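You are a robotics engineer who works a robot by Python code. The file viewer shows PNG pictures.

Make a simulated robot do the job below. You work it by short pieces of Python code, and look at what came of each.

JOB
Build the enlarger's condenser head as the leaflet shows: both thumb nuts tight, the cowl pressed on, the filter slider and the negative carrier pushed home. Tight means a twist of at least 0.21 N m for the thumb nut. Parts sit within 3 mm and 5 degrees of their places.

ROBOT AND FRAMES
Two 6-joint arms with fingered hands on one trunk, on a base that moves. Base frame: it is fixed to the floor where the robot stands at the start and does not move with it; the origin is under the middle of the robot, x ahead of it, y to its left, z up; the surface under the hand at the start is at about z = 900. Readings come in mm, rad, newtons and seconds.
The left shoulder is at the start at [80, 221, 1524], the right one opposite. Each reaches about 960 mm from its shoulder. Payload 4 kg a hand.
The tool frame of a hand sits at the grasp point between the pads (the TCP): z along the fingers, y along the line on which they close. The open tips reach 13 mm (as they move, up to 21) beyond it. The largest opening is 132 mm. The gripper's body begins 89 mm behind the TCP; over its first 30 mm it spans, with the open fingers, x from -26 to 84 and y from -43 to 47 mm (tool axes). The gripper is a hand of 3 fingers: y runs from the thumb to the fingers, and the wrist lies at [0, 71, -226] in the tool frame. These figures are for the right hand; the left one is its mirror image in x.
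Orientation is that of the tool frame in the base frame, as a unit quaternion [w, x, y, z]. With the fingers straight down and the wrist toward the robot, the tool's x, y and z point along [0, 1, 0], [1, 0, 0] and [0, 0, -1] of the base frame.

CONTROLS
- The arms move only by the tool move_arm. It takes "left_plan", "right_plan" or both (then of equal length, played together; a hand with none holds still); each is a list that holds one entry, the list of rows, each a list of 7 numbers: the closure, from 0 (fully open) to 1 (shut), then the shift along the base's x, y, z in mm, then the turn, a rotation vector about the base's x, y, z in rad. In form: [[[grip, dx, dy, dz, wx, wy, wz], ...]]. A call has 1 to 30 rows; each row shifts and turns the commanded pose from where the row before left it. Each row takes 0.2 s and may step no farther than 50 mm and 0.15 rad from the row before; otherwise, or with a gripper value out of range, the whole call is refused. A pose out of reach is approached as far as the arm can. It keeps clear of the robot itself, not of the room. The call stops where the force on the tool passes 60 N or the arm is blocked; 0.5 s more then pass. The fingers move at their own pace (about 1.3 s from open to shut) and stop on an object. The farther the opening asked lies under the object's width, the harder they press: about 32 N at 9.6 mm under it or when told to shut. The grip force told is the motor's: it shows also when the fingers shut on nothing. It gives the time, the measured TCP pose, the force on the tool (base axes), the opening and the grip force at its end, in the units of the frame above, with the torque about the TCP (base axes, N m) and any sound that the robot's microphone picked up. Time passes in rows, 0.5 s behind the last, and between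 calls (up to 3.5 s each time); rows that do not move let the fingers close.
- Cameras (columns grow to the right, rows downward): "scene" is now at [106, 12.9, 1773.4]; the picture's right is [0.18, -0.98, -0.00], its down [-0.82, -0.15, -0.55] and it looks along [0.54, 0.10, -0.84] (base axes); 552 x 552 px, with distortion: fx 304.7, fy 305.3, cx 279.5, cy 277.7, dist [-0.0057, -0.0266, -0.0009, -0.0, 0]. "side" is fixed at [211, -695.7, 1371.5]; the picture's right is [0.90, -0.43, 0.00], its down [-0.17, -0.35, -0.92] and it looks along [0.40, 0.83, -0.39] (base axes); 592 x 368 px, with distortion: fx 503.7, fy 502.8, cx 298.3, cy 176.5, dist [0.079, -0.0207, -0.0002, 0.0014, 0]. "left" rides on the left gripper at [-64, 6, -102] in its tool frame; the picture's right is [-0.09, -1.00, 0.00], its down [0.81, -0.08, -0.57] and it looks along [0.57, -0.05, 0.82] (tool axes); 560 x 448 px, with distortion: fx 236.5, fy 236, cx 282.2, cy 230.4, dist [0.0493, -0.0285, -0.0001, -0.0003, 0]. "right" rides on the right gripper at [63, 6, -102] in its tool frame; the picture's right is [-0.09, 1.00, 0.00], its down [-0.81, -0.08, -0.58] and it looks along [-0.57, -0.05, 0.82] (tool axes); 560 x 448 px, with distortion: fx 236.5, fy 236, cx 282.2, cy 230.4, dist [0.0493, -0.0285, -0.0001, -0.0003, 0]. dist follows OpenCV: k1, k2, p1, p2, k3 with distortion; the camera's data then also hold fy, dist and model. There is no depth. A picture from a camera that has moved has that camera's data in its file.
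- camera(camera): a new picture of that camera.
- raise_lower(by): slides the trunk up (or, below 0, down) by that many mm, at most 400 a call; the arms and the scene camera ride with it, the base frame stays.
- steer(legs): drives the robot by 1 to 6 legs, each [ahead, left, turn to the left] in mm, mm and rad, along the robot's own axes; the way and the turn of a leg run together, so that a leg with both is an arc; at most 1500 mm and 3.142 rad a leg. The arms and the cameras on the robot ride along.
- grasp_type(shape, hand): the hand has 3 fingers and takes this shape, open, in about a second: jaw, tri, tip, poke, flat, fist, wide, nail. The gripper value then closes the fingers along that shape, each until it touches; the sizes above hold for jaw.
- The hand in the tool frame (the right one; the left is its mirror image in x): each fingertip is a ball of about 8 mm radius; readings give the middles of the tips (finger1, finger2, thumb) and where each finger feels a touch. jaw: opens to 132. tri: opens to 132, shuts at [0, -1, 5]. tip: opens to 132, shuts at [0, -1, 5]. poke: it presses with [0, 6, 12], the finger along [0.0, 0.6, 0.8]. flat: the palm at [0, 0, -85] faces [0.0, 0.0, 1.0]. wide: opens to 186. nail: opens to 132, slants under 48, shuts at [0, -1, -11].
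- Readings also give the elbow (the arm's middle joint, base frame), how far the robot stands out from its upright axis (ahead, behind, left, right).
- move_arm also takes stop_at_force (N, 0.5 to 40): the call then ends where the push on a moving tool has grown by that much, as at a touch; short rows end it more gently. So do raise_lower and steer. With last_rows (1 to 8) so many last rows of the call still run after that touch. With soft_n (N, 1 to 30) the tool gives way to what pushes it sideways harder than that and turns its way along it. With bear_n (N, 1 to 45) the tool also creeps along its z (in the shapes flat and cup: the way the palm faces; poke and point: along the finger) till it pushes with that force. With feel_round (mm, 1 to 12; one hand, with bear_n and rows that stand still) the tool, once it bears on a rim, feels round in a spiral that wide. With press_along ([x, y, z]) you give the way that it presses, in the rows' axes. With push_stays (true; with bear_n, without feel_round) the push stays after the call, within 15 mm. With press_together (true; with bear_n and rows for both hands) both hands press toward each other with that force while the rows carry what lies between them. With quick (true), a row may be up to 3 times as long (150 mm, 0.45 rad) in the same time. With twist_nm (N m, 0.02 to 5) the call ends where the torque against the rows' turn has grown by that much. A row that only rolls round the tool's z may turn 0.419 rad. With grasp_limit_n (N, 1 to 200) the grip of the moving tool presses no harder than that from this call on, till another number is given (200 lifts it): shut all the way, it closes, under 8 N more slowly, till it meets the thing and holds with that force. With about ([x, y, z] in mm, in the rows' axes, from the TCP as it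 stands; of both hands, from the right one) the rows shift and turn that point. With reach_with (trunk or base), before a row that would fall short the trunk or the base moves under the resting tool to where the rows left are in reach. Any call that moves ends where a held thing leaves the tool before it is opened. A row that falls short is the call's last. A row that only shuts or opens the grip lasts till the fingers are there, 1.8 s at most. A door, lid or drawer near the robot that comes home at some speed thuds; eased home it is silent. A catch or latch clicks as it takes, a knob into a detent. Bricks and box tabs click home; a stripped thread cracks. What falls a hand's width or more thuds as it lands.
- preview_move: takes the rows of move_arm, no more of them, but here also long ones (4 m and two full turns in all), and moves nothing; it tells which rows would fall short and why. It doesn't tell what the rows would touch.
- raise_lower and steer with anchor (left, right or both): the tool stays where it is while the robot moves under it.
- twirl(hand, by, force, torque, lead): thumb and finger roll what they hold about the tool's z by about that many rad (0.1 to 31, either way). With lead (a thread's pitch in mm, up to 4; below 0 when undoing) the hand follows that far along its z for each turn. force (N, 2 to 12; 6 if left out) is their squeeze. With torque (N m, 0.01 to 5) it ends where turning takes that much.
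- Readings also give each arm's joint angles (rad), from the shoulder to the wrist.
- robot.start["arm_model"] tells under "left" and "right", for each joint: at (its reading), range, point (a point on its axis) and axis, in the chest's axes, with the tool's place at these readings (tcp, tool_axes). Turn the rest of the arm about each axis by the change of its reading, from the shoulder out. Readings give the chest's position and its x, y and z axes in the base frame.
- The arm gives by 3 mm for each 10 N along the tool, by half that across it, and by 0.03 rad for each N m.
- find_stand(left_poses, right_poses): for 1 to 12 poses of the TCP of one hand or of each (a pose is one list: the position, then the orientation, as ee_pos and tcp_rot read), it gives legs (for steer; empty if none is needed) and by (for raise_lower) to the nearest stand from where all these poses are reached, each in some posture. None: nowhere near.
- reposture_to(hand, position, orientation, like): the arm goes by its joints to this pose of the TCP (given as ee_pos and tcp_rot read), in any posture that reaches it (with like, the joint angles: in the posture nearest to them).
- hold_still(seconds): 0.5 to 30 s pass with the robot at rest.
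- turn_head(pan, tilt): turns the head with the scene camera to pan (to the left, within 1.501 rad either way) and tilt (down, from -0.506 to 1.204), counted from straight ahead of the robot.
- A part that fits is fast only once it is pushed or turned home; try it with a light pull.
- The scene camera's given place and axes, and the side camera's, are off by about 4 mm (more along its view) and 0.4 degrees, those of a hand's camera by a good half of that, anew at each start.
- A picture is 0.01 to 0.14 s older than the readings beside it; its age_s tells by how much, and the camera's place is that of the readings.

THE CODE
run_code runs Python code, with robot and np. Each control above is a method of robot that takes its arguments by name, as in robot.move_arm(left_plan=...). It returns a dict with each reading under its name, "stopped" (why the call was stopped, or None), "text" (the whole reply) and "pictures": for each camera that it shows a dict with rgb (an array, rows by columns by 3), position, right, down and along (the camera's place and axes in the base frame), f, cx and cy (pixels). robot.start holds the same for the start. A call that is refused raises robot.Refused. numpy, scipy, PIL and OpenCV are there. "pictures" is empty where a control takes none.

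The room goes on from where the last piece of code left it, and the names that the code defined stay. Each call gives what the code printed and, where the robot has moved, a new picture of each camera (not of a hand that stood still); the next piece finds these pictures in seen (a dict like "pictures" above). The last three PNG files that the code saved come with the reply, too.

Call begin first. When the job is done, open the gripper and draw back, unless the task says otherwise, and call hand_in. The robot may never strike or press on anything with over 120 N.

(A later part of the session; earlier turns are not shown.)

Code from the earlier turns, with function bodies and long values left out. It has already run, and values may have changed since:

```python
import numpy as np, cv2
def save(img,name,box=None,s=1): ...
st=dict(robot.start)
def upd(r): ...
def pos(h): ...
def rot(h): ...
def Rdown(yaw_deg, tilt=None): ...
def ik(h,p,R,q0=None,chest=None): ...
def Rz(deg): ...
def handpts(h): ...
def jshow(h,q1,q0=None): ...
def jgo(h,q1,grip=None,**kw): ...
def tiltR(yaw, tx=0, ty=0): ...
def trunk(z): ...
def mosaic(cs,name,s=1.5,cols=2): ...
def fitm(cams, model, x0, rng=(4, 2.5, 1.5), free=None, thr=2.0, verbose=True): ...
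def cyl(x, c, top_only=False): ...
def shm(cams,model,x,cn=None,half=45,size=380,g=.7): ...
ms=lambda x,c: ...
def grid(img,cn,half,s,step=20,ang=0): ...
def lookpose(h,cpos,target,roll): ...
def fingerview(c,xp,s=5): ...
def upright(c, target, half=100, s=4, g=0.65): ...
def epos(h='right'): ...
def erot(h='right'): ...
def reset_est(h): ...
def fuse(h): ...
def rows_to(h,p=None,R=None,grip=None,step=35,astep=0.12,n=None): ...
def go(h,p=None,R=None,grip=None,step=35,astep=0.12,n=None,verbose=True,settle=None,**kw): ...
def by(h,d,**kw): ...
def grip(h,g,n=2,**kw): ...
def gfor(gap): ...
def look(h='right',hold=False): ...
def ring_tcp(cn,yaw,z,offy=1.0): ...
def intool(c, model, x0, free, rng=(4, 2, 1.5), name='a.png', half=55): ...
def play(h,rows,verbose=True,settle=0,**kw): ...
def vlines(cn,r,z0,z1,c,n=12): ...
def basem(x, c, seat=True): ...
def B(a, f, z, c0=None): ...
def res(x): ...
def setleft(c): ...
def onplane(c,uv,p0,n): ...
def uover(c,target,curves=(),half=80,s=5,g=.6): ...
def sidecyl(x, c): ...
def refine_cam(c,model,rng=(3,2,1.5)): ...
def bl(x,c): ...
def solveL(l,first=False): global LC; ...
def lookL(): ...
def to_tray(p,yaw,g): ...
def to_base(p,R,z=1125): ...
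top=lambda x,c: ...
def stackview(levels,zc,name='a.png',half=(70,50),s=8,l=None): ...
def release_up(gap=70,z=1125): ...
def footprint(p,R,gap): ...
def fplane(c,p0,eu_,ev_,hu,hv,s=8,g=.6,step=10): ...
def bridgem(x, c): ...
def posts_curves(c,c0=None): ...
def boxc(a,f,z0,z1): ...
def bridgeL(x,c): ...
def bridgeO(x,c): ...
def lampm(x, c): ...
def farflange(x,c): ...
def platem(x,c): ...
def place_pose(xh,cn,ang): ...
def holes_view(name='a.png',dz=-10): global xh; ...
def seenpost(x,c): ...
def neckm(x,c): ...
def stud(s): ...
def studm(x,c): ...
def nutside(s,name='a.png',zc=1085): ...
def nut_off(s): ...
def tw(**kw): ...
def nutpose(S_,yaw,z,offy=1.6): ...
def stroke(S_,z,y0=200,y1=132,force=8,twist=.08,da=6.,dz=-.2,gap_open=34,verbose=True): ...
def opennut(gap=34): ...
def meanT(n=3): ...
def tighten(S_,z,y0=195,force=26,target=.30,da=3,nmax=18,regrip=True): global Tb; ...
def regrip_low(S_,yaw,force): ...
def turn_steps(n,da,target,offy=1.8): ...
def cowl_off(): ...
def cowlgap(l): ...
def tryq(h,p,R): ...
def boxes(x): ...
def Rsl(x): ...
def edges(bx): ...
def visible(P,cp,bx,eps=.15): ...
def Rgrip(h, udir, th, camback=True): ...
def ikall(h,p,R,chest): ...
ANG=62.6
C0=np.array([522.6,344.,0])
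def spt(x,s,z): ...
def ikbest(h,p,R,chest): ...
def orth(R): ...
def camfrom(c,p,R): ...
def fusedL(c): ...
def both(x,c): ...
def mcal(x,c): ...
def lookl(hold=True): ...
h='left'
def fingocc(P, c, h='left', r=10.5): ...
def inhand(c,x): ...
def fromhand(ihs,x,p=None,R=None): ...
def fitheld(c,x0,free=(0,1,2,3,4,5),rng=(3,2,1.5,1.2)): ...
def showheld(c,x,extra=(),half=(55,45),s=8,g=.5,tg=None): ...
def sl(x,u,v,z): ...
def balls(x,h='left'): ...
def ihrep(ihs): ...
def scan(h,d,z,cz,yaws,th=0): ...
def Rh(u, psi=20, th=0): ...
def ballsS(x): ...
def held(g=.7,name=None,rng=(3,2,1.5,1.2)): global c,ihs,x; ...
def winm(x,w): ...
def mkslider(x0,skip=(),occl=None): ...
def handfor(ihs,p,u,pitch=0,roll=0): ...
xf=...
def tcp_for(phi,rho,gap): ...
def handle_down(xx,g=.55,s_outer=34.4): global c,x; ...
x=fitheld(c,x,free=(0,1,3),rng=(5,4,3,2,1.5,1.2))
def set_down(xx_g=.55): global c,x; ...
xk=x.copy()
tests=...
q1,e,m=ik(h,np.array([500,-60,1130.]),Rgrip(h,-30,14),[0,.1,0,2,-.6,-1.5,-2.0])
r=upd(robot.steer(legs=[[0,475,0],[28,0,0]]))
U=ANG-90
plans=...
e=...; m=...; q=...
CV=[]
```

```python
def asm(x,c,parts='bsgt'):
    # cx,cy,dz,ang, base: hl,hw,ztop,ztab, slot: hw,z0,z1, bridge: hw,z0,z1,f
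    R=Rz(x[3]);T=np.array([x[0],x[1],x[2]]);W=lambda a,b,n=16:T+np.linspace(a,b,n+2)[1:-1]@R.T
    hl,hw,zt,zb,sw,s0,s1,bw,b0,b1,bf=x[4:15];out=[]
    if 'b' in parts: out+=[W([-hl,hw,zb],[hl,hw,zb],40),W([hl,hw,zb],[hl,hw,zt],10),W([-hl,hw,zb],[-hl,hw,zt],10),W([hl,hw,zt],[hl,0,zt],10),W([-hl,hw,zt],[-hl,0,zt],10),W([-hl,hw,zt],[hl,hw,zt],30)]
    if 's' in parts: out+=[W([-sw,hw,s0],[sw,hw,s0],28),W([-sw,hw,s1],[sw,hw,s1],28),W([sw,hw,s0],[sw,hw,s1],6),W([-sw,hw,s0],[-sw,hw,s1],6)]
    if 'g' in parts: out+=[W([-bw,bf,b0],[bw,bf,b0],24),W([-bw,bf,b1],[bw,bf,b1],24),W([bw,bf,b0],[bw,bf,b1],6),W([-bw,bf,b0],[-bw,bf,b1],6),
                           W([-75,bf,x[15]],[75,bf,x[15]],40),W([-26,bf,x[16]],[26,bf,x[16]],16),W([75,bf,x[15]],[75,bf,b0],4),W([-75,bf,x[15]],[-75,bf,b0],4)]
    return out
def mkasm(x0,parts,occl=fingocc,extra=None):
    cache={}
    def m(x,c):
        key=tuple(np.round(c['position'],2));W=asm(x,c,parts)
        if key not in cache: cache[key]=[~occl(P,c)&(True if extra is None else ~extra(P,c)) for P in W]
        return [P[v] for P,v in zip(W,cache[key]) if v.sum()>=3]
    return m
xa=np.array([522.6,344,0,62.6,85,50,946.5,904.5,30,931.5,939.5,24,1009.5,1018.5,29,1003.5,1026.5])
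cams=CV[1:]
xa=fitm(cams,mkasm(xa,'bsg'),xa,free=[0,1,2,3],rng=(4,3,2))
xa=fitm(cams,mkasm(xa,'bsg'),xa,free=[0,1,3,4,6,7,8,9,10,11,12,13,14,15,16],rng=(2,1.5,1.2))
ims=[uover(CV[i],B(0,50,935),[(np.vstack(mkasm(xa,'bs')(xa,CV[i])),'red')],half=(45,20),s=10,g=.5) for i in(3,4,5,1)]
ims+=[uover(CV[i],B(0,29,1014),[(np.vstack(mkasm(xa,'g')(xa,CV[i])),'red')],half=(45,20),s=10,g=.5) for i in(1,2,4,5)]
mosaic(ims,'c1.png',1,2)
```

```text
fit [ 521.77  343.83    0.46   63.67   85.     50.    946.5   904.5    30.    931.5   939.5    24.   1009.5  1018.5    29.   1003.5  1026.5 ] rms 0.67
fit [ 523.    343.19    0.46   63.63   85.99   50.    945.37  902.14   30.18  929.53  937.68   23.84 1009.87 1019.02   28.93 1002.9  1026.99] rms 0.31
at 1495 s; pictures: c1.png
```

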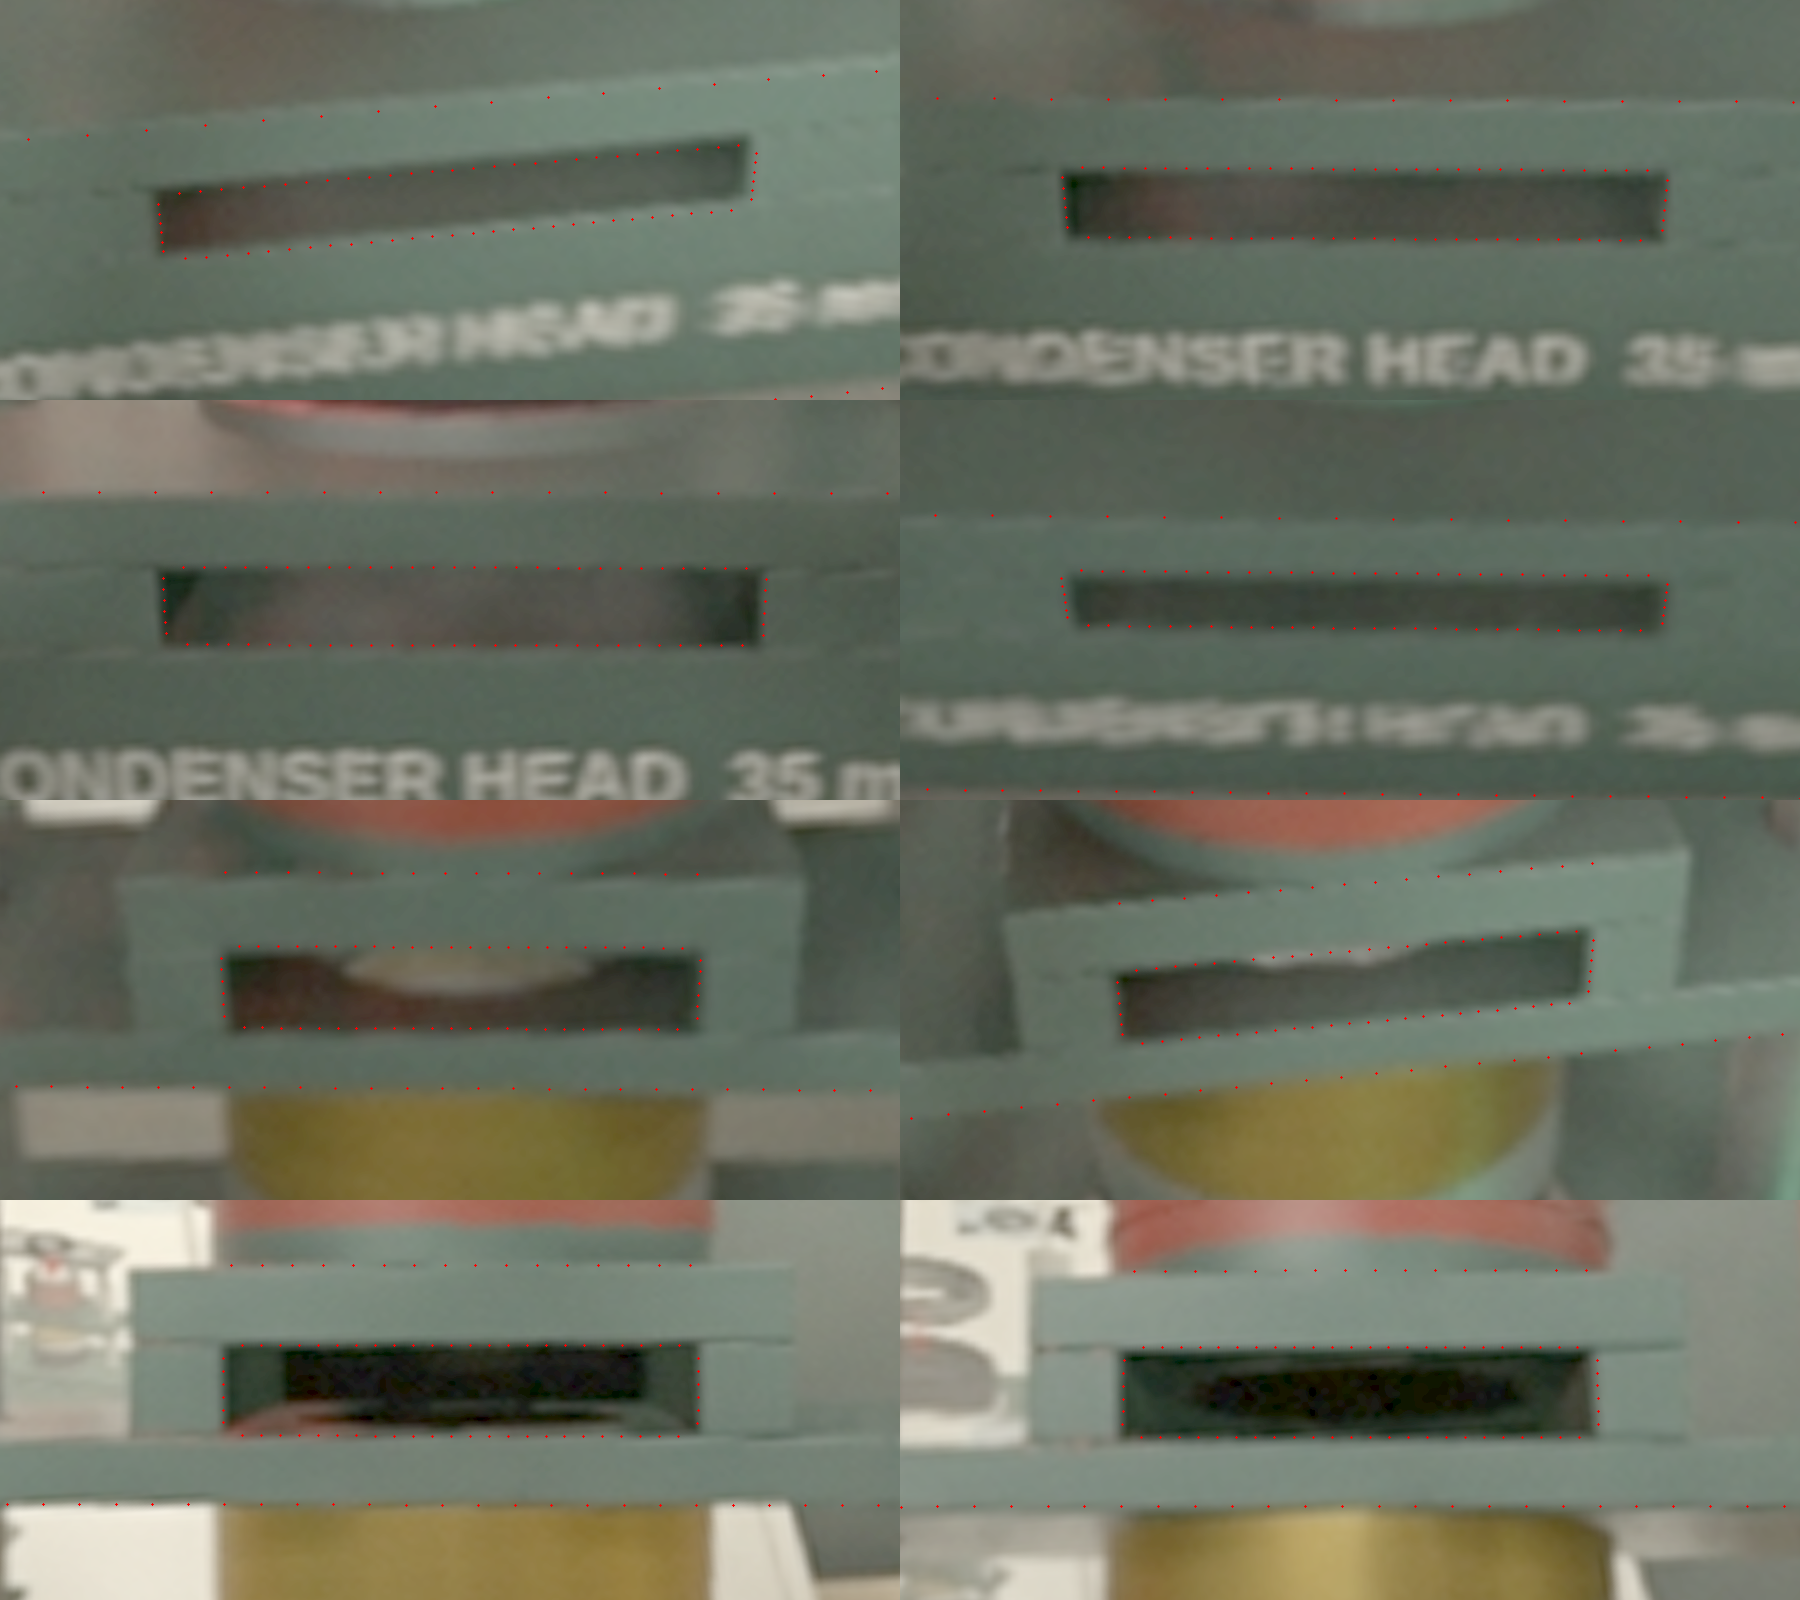

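```python
ANG=xa[3];C0=np.array([xa[0],xa[1],0.]);U=ANG-90
pR,RR=np.array([430,-270,1150.]),tiltR(115,0,-12);print(tryq('right',pR,RR))
go('right',pR,RR,step=30)
go(h,B(0,120,975),Rgrip(h,U,20),step=20,verbose=False,settle=0)
go(h,B(-110,120,1000),Rh(322,20,4),grip=gfor(28),step=25,verbose=False,settle=0)
go(h,B(-200,40,1000),Rh(305,20,2),step=25,verbose=False,settle=0)
go(h,sl(xk,-20.5,2,55),Rh(xk[3],20,2),step=25)
c=lookl();xk=fitheld(c,xk,free=(0,1,3),rng=(5,4,3,2,1.5,1.2))
save(showheld(c,xk,half=(60,55),s=7,g=.55,tg=spt(xk,-20,8)),'c1.png')
```

```text
(array([ 0.47,  0.05,  0.  ,  2.28, -0.29, -1.66, -2.51]), np.float64(0.0), np.float64(0.29))
right pos [ 429.7 -270.8 1150. ] z [ 0.19  0.09 -0.98] y [-0.42  0.91  0.  ] F [0.17, -0.5, 0.07] T [0.0, 0.01, 0.0] gap 130.9 gf 0.0 stop: None
left pos [494.3  32.1 963. ] z [ 0.01 -0.03 -1.  ] y [-1.   -0.04 -0.01] F [0.53, -0.5, -0.25] T [0.01, 0.04, -0.04] gap 28.7 gf 0.0 stop: None
fit [499.05  11.95 908.2  -67.83   0.     0.    81.58  57.86   6.29   3.71  47.44  12.1   25.92  19.04  16.32] rms 0.3
at 1506 s; pictures: scene, right, left, side, c1.png
```

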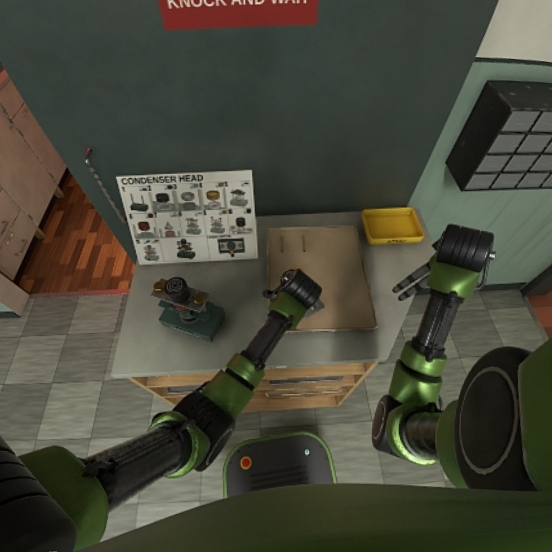

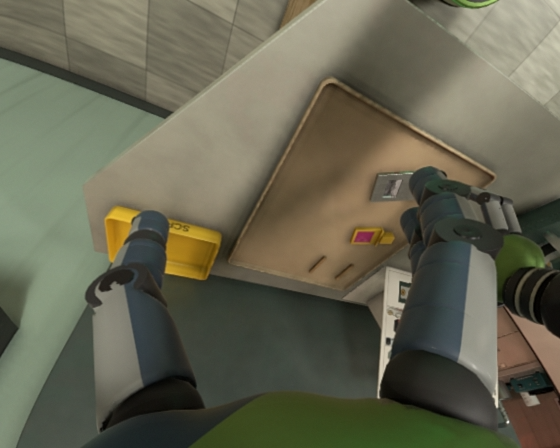

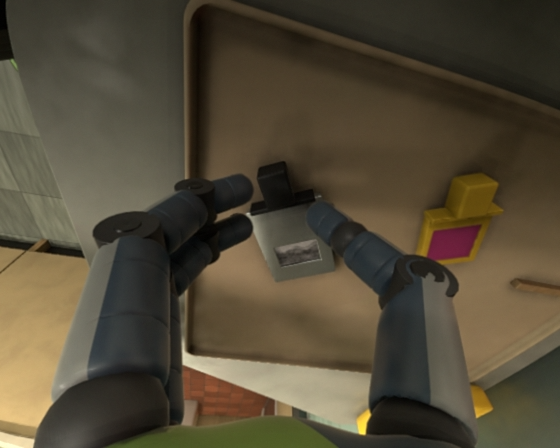

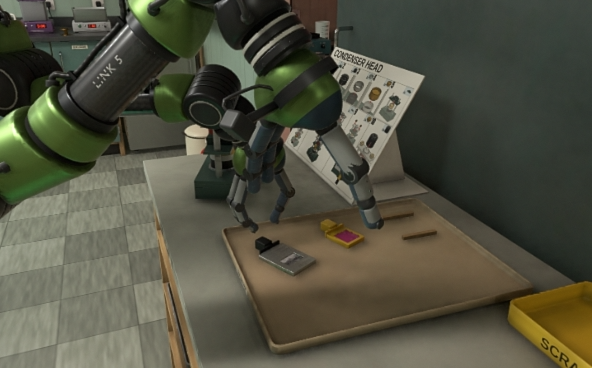

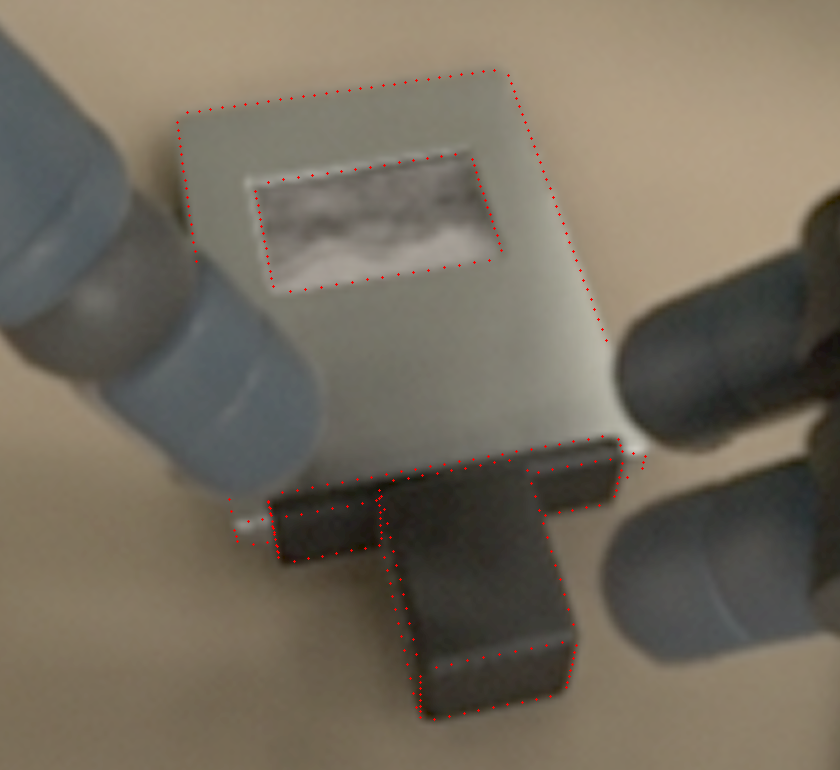

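```python
ims=[handle_down(xk,s_outer=34.3)]
b=ballsS(x);assert b[0,2]<9.5
by(h,[0,0,.4],verbose=False)
grip(h,gfor(22),n=3,verbose=False)
r=grip(h,1.0,n=8,grasp_limit_n=16)
print(st['left_fingertips'],r.get('left_touch'))
c=lookl();x=fitheld(c,x,free=(0,1,3),rng=(5,4,3,2,1.5,1.2));print(ballsS(x));ihs=inhand(c,x);ihrep(ihs)
ims=[showheld(c,x,half=(55,45),s=5.5,g=.55,tg=spt(x,-10,8))]
by(h,[0,0,12],step=2)
ims.append(held(g=.55,rng=(4,3,2,1.5,1.2)))
save(np.hstack(ims),'c1.png')
```

```text
q [-0.74  0.3   0.    1.26 -0.52 -1.05 -2.22] 0.7812321025828517
left pos [494.8  33.1 950.1] z [ 0.01 -0.04 -1.  ] y [-1.   -0.04 -0.01] F [-0.3, -0.24, 0.18] T [0.01, 0.03, 0.01] gap 28.7 gf 0.0 stop: None
left pos [492.3  33.2 937.3] z [ 0.01 -0.04 -1.  ] y [-1.   -0.04 -0.01] F [-0.17, -0.25, -0.28] T [-0.03, 0.0, -0.01] gap 28.7 gf 0.0 stop: None
fit [499.21  14.39 908.2  -67.95   0.     0.    81.58  57.86   6.29   3.71  47.44  12.1   25.92  19.04  16.32] rms 0.28
[[ 32.95 -16.02  22.75]
 [ 11.14 -23.91  23.03]
 [  7.02  22.86  24.72]]
left pos [493.8  33.2 920.8] z [ 0.01 -0.04 -1.  ] y [-1.   -0.04 -0.01] F [-1.3, 0.3, 0.6] T [0.0, 0.02, -0.01] gap 29.5 gf 0.0 stop: stopped in row 12 (left hand): the force on the tool changed by as much as was asked; the commanded pose now lies on the row's line, as far along as the tool got
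fit [499.53  13.84 908.2  -68.13   0.     0.    81.58  57.86   6.29   3.71  47.44  12.1   25.92  19.04  16.32] rms 0.24
[[-16.1, 20.6, 15.7], None, None]
[[ 34.28 -15.02   7.11]
 [ 12.44 -22.86   7.47]
 [  8.44  23.93   8.98]]
left pos [494.   31.9 922.5] z [ 0.01 -0.04 -1.  ] y [-1.   -0.04 -0.01] F [-0.25, 0.28, 0.25] T [0.0, 0.02, -0.01] gap 12.2 gf 11.2 stop: None
[[-11.9, 3.2, 3.1], [12.5, 16.1, 5.0], [0.2, -14.1, 3.0]] [[-6.2, 2.0, 3.7], [9.5, 11.9, 5.0], [2.3, -8.2, 3.5]]
fit [500.61   8.66 908.2  -67.7    0.     0.    81.58  57.86   6.29   3.71  47.44  12.1   25.92  19.04  16.32] rms 0.27
[[ 33.93   3.25   8.81]
 [ 14.56 -16.55   8.83]
 [ 15.75  16.05  10.65]]
in hand [ 23.59   5.65 -14.45] [20.2   2.17  0.24]
left pos [493.5  33.9 934.4] z [ 0.01 -0.03 -1.  ] y [-1.   -0.04 -0.01] F [0.45, -0.01, -1.14] T [0.04, 0.06, 0.0] gap 11.2 gf 16.1 stop: None
fit [500.29  11.6  920.47 -67.52   4.32   1.2   81.58  57.86   6.29   3.71  47.44  12.1   25.92  19.04  16.32] rms 0.24
in hand [ 21.16   5.55 -14.31] [20.34  6.45  1.39]
  gap 11.2 [[-5.4, 0.8, 6.1], [9.7, 10.4, 4.0], [2.2, -7.8, 2.7]] [-0.3, 0.2, -0.6]
at 1522 s; pictures: scene, left, side, c1.png
```

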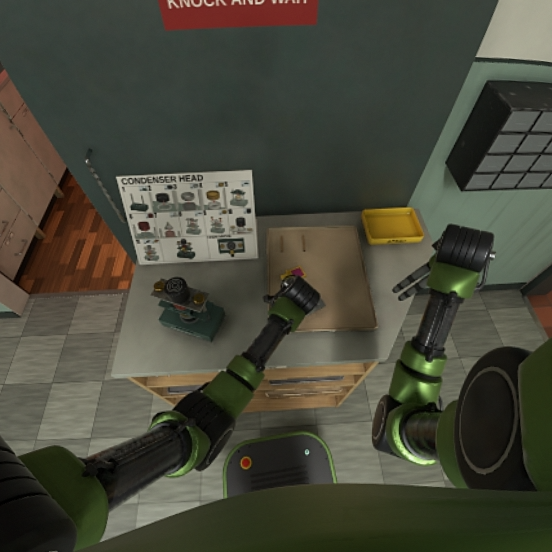

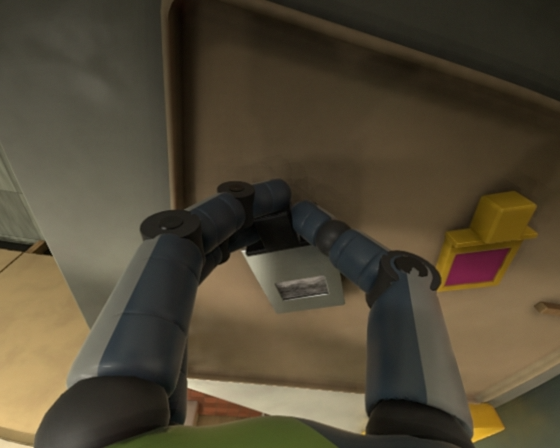

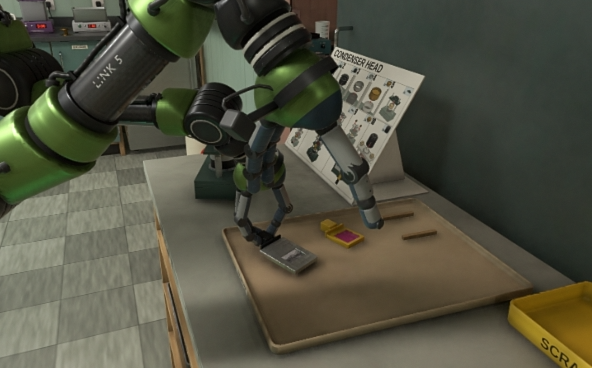

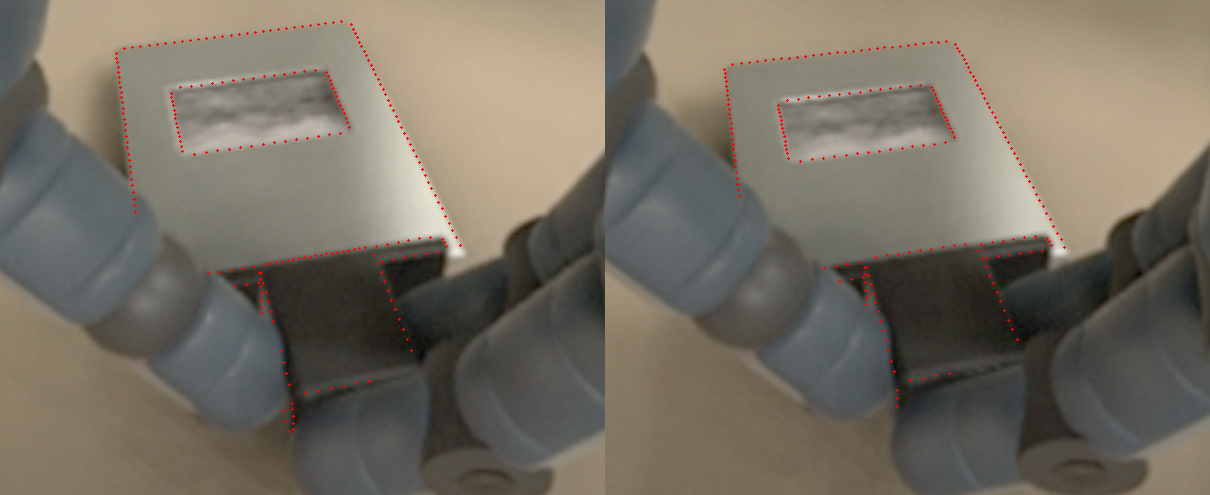

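```python
def carry(o,u,**kw):
    p,R=handfor(ihs,o,u);q,e,m=ik(h,p,R);assert e<1e-3 and m>.05,(q,e,m)
    r=go(h,p,R,**{**dict(step=12,astep=.05),**kw})
    assert not r['stopped']
    return r
carry([499,14,936],293,settle=0,verbose=False)
carry(B(-205,15,942),305)
ims=[held(g=.55,rng=(4,3,2,1.5,1.2))]
assert abs(x[4])<4 and abs(x[5])<5
carry(B(-135,85,957),320,settle=0,verbose=False)
carry(B(-50,135,957),U+360,settle=0,verbose=False)
carry(B(0,143,955),U+360)
ims.append(held(g=.55,rng=(4,3,2,1.5,1.2)))
save(np.hstack(ims),'c1.png')
```

```text
left pos [407.3 187.7 954.4] z [ 0.04 -0.1  -0.99] y [-0.97 -0.25 -0.02] F [-0.51, 0.33, -0.78] T [0.06, 0.05, -0.02] gap 10.4 gf 16.4 stop: None
fit [418.41 166.66 942.18 -54.52  -0.54   0.06  81.58  57.86   6.29   3.71  47.44  12.1   25.92  19.04  16.32] rms 0.27
in hand [ 21.07   5.44 -14.38] [20.88  5.88  1.49]
  gap 10.3 [[-6.1, 1.7, 6.0], [10.0, 10.6, 4.2], [1.6, -8.4, 3.0]] [0.1, 0.4, -1.2]
left pos [376.4 419.  965.9] z [ 0.08 -0.07 -0.99] y [-0.73 -0.68 -0.01] F [0.01, 0.31, -1.24] T [0.01, 0.05, -0.02] gap 11.0 gf 15.8 stop: None
fit [395.67 406.17 953.76 -26.07   1.21  -1.78  81.58  57.86   6.29   3.71  47.44  12.1   25.92  19.04  16.32] rms 0.3
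in hand [ 21.6    5.49 -15.32] [21.15  7.1  -0.2 ]
  gap 11.0 [[-5.2, 0.7, 6.4], [10.2, 11.1, 4.1], [2.0, -8.1, 3.1]] [0.3, -0.7, -0.6]
at 1535 s; pictures: scene, left, side, c1.png
```

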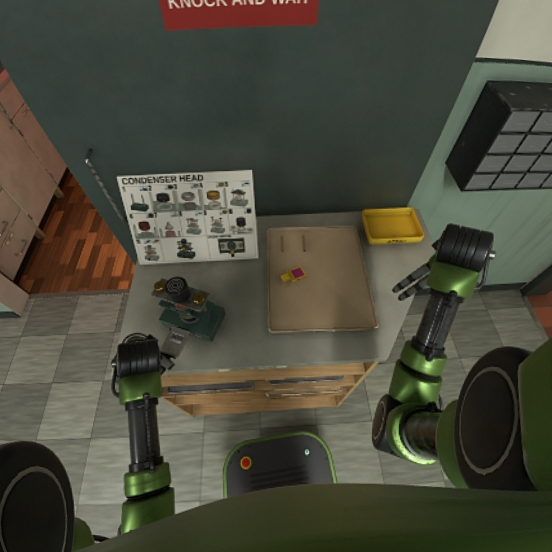

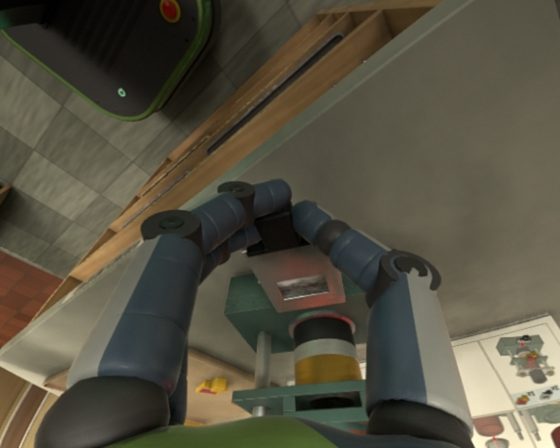

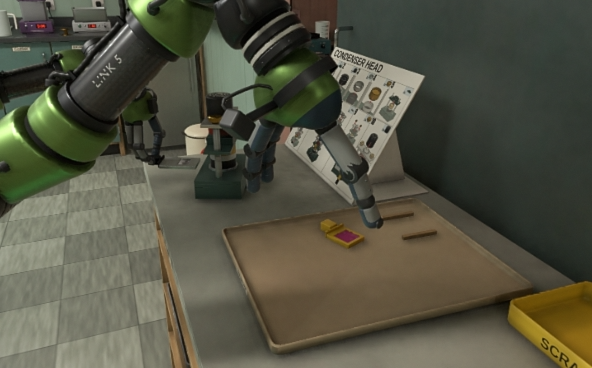

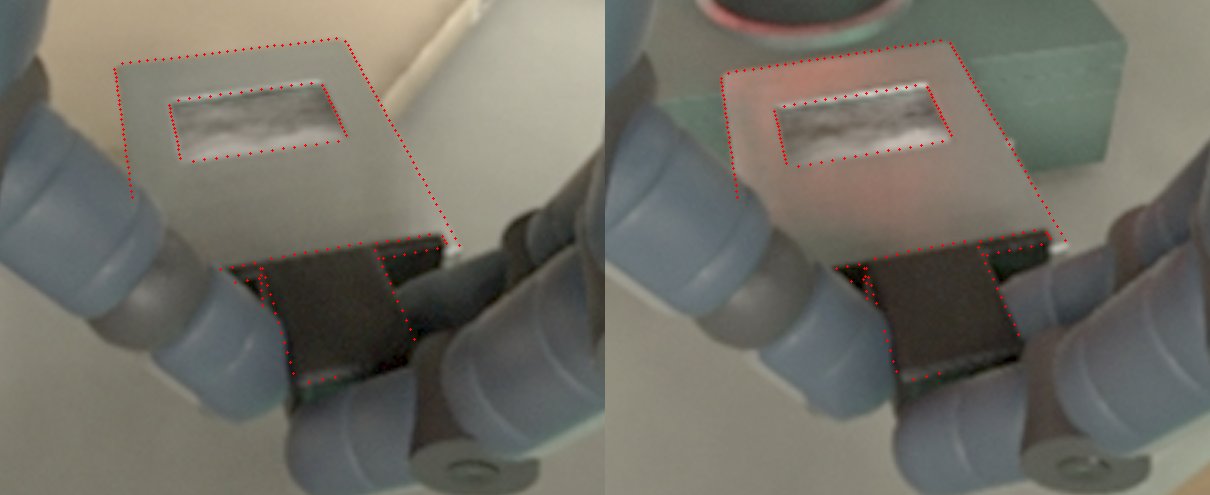

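```python
ZK=xa[2]+(xa[9]+xa[10])/2;ZF=xa[2]+(xa[12]+xa[13])/2
def slocc(xs_):
    def f(P,c):
        R=Rsl(xs_);T=np.array(xs_[:3]);bx=[(lo-1.2,hi+1.2) for lo,hi in boxes(xs_)]
        return ~visible((P-T)@R,R.T@(c['position']-T),bx)
    return f
def relmeasure(parts,g=.5,s=10,rng=(2.5,1.5,1.2),half=(45,30)):
    global x,ihs,c,xa1
    c=lookl();x=fitheld(c,fromhand(ihs,x),rng=rng);ihs=inhand(c,x)
    m=mkasm(xa,parts,extra=slocc(x))
    xa1=fitm([c],m,xa,free=[0,1,2,3],rng=(3,2,1.5,1.2),verbose=False)
    T=np.array(xa1[:3]);R=Rz(xa1[3]);zc=(xa1[9]+xa1[10])/2 if 's' in parts else (xa1[12]+xa1[13])/2;ff=xa1[5] if 's' in parts else xa1[14]
    tips=np.array([(sl(x,x[6],v,x[8]/2)-T)@R-[0,ff,zc] for v in(-x[7]/2,0,x[7]/2)])
    print('asm',xa1[:4],'| tip (a,f,z) right/mid/left',tips.round(2).tolist(),'yaw',round((x[3]-(xa1[3]-90)+180)%360-180,2),'pitch',round(x[4],2),'roll',round(x[5],2),'F',st['left_ft_force'])
    tg=T+R@np.array([0,ff+6,zc])
    return tips,uover(c,tg,[(np.vstack(mkslider(x,occl=fingocc)(x,c)),'red'),(np.vstack(m(xa1,c)),'cyan')],half=half,s=s,g=g),tg
carry(B(0,50+81.6+8,ZK-3.15),U+360,step=6)
tips,im,tg_=relmeasure('bs')
sd=robot.camera(camera='side')['pictures']['side']
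save(np.hstack([im,uover(sd,B(0,95,934),[(np.vstack(mkslider(x)(x,sd)),'red')],half=(75,50),s=6,g=.7)]),'c1.png')
```

```text
left pos [378.4 418.2 945.9] z [ 0.11 -0.06 -0.99] y [-0.73 -0.68 -0.04] F [-0.05, -0.17, -1.35] T [0.04, 0.05, -0.01] gap 11.0 gf 16.1 stop: None
fit [398.01 405.54 932.05 -26.44  -0.14  -0.04  81.58  57.86   6.29   3.71  47.44  12.1   25.92  19.04  16.32] rms 0.3
asm [525.68 340.62  -0.52  63.6 ] | tip (a,f,z) right/mid/left [[-27.61, 11.67, 2.33], [1.32, 11.65, 2.31], [30.25, 11.63, 2.29]] yaw -0.04 pitch -0.14 roll -0.04 F [-0.4, 0.3, -0.7]
at 1537 s; pictures: scene, left, side, c1.png
```

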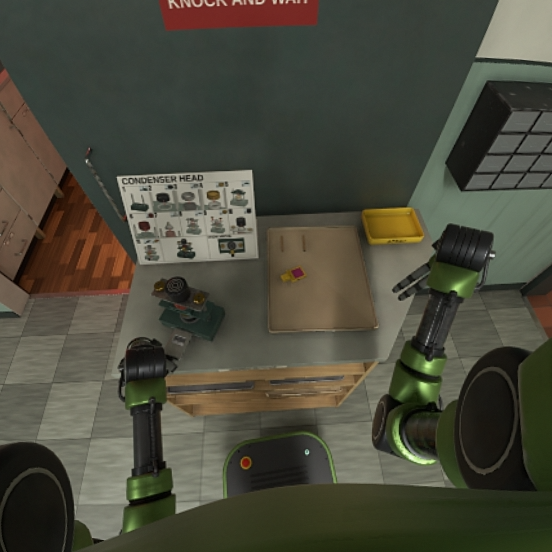

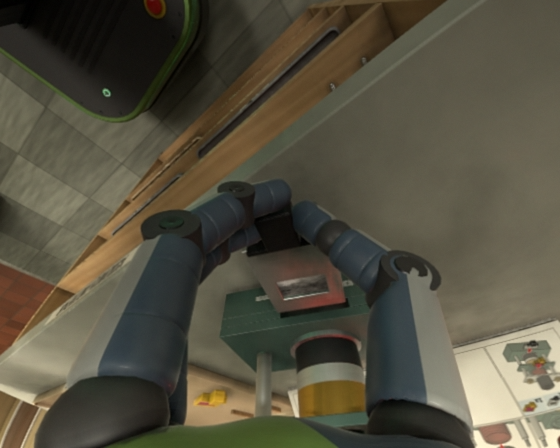

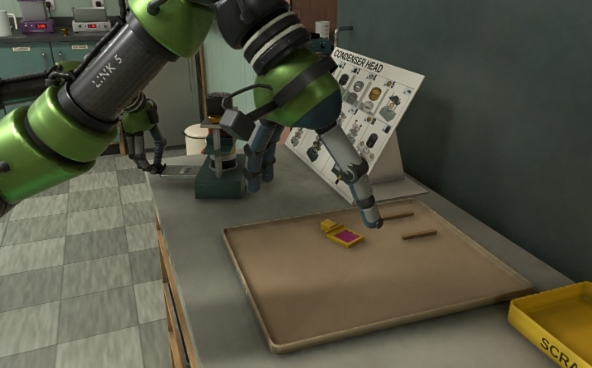

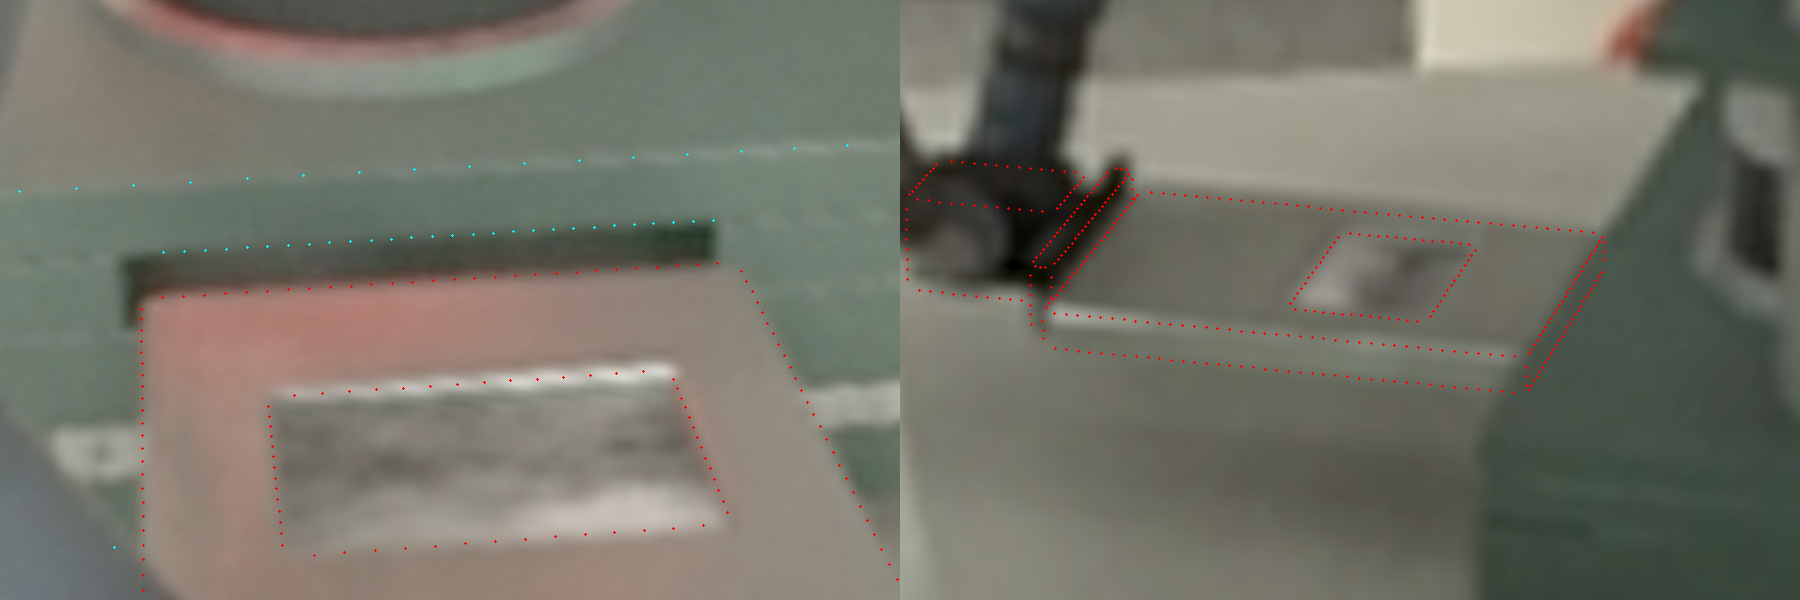

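```python
RA=Rz(ANG)
def mv(a,f,z,**kw): return by(h,RA@np.array([a,f,z],float),**kw)
mv(-0.9,-6,-1.5,step=3)
tips,im,tg_=relmeasure('bs',s=14,half=(42,22))
save(im,'c1.png')
```

```text
left pos [382.1 414.5 942.8] z [ 0.11 -0.05 -0.99] y [-0.73 -0.68 -0.04] F [-0.64, 0.62, -1.0] T [0.06, 0.04, 0.0] gap 10.8 gf 16.5 stop: None
fit [402.74 402.11 930.02 -26.63  -0.3   -0.13  81.58  57.86   6.29   3.71  47.44  12.1   25.92  19.04  16.32] rms 0.28
asm [518.08 351.05   3.26  68.73] | tip (a,f,z) right/mid/left [[-30.66, -2.49, -3.2], [-1.86, -5.19, -3.27], [26.95, -7.9, -3.34]] yaw -5.36 pitch -0.3 roll -0.13 F [-1.7, 1.2, -1.1]
at 1538 s; pictures: scene, left, side, c1.png
```

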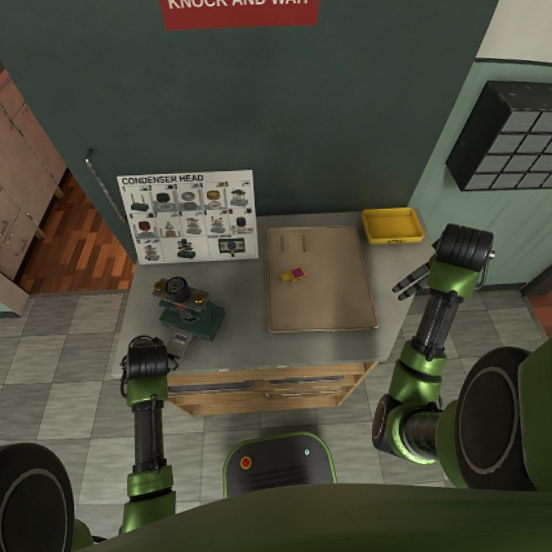

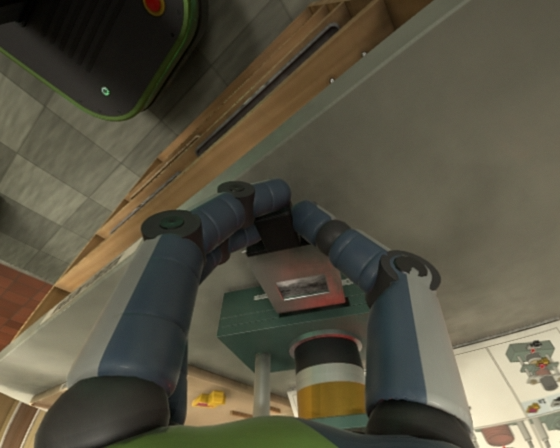

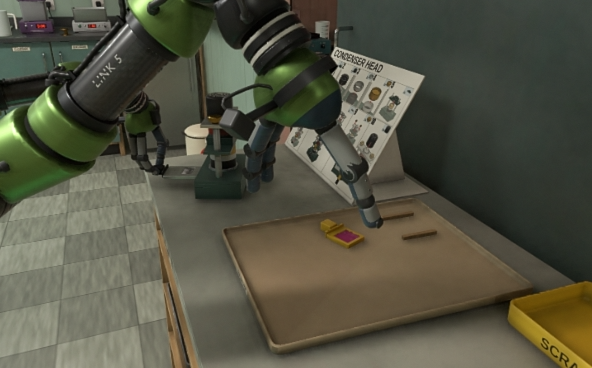

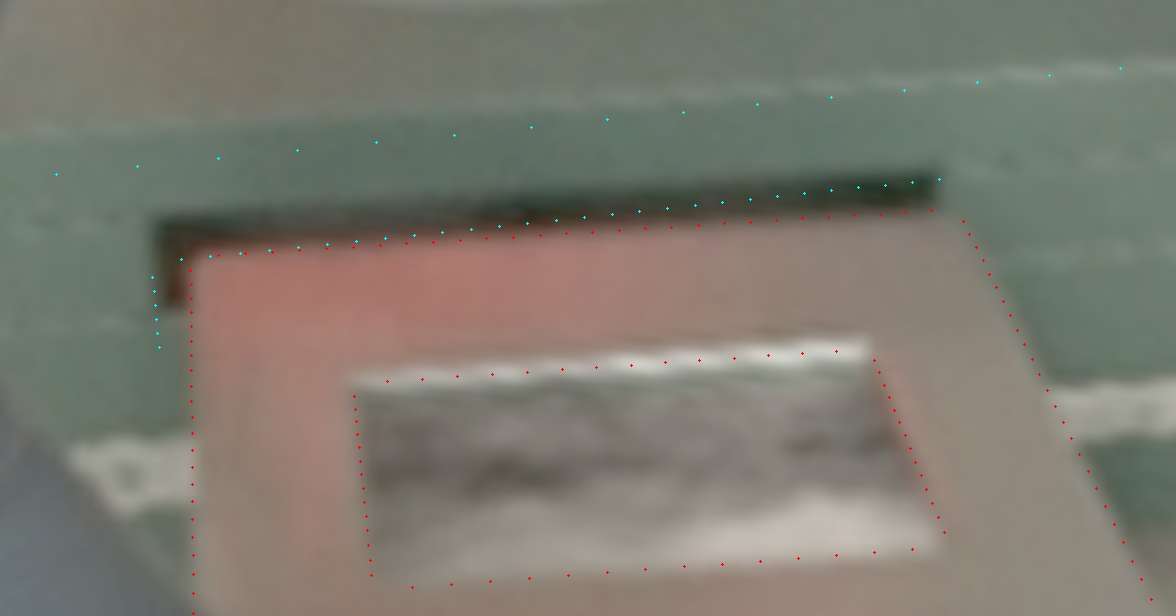

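```python
r=upd(robot.hold_still(seconds=1.0));print(RA.T@np.array(r['left_mean force']))
def facepic(c,parts,hu=(-38,38),hv=(-12,14),s=16,g=.5):
    zc=ZK if 's' in parts else ZF;ff=50 if 's' in parts else 29
    return fplane(c,B(0,ff,zc),-RA[:,0],np.array([0,0,1.]),hu,hv,s=s,g=g,step=5)
save(facepic(c,'bs'),'c1.png')
```

```text
[ 0.74  2.58 -0.91]
at 1539 s; pictures: scene, side, c1.png
```

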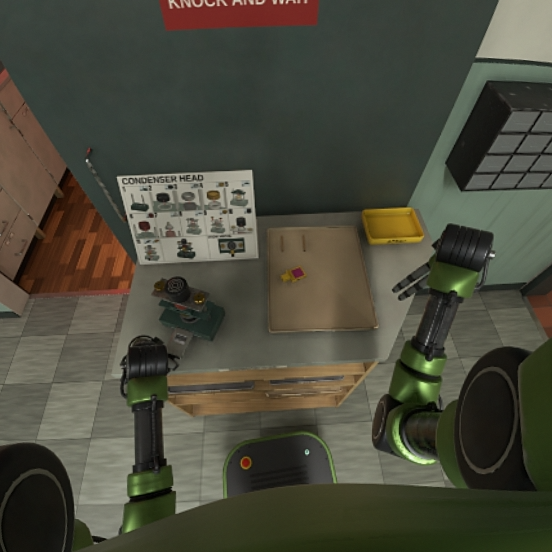

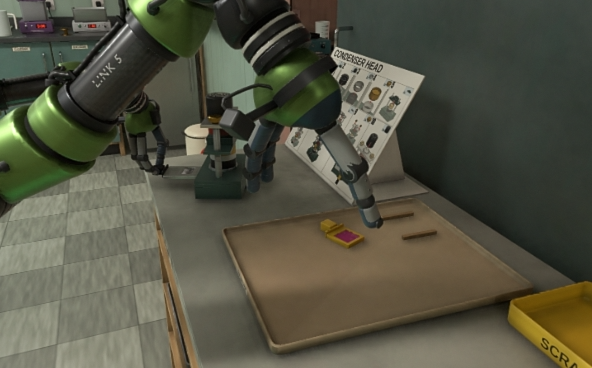

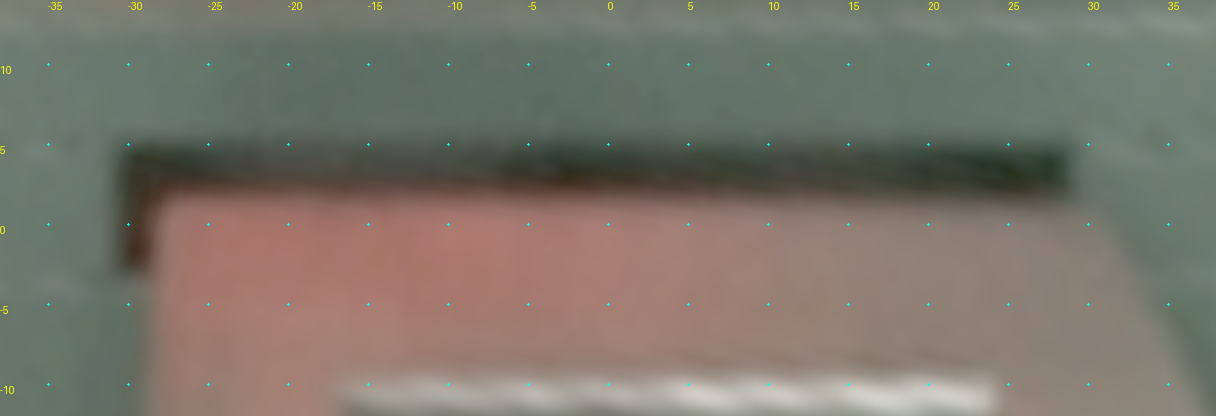

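```python
mv(0,2.5,0,step=2,verbose=False)
mv(2.2,0,2.3,step=2,verbose=False)
c0_=lookl()
r=mv(0,-12,0,step=1.5,stop_at_force=3)
c=lookl();print(RA.T@np.array(st['left_mean force']))
save(np.vstack([facepic(c0_,'bs'),facepic(c,'bs')]),'c1.png')
```

```text
left pos [383.2 415.1 945.2] z [ 0.11 -0.05 -0.99] y [-0.73 -0.68 -0.05] F [0.3, -0.3, -0.9] T [0.0, 0.05, 0.03] gap 10.7 gf 15.4 stop: stopped in row 6 (left hand): the force on the tool changed by as much as was asked; the commanded pose now lies on the row's line, as far along as the tool got
[-0.31 -0.05 -1.  ]
at 1544 s; pictures: scene, side, c1.png
```

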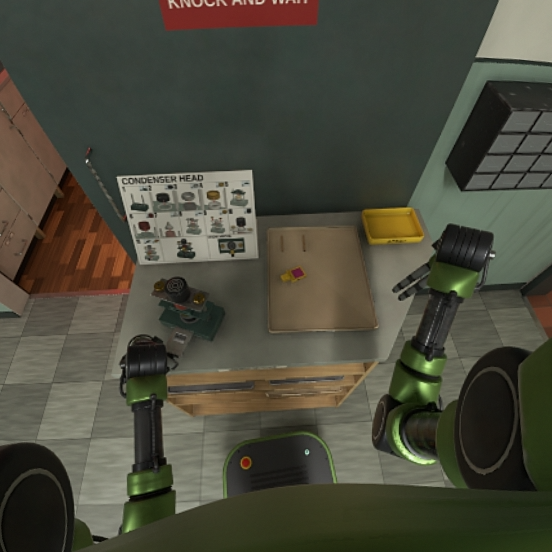

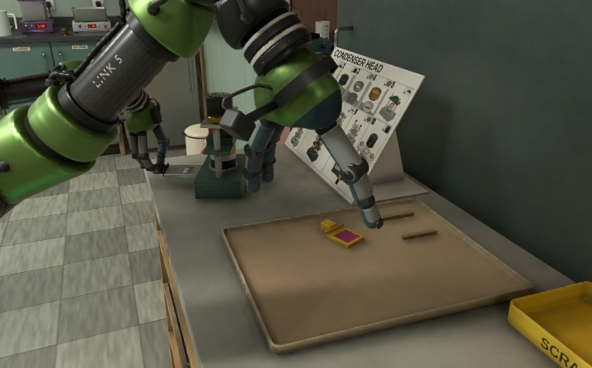

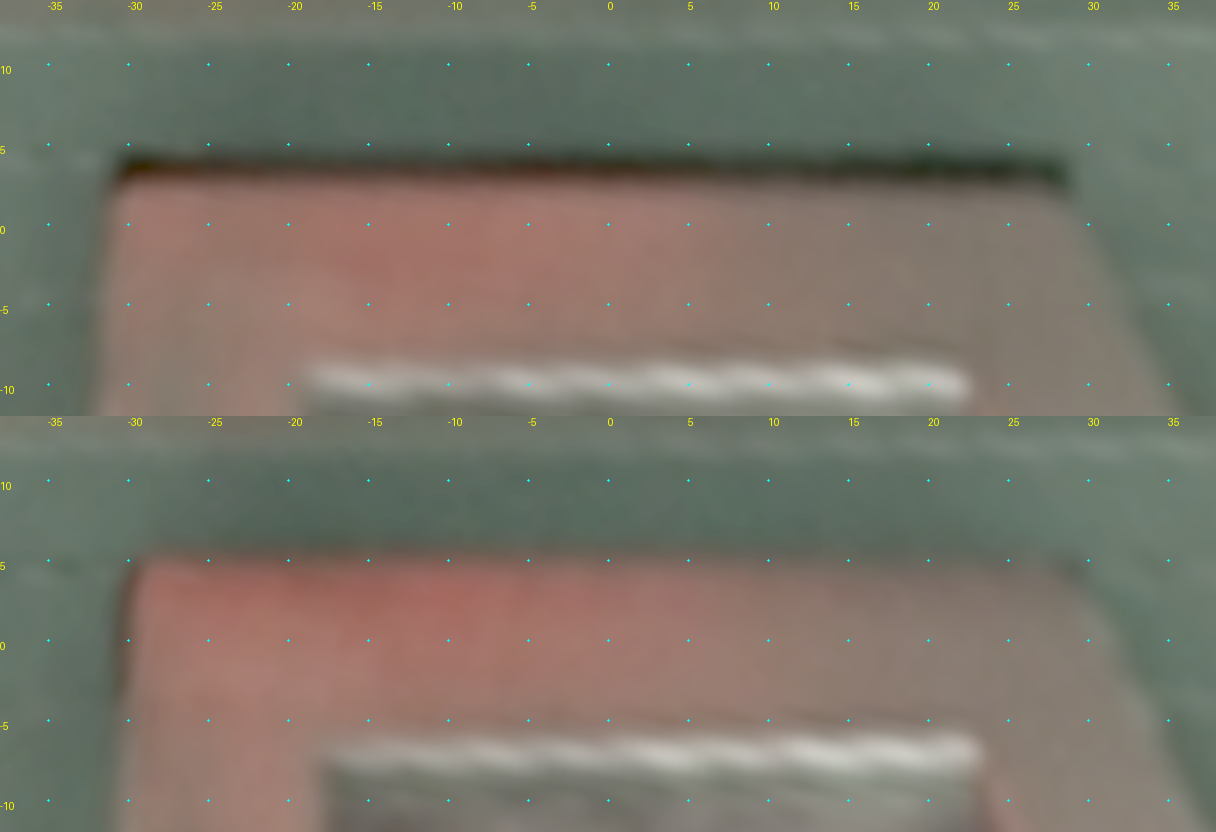

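```python
mv(0,1.5,0,step=2,verbose=False)
mv(0.4,0,-1.0,step=2,verbose=False)
c0_=lookl();p0=pos(h)
r=mv(0,-12,0,step=1.5,stop_at_force=3)
c=lookl();print(RA.T@np.array(st['left_mean force']),RA.T@(pos(h)-p0))
save(np.vstack([facepic(c0_,'bs'),facepic(c,'bs')]),'c1.png')
```

```text
left pos [396.4 411.4 943.5] z [ 0.11 -0.06 -0.99] y [-0.73 -0.68 -0.04] F [0.4, 0.0, 0.1] T [0.0, 0.02, -0.02] gap 10.7 gf 15.8 stop: None
[ 0.02  0.13 -0.49] [  1.25 -14.45  -1.2 ]
at 1549 s; pictures: scene, left, side, c1.png
```

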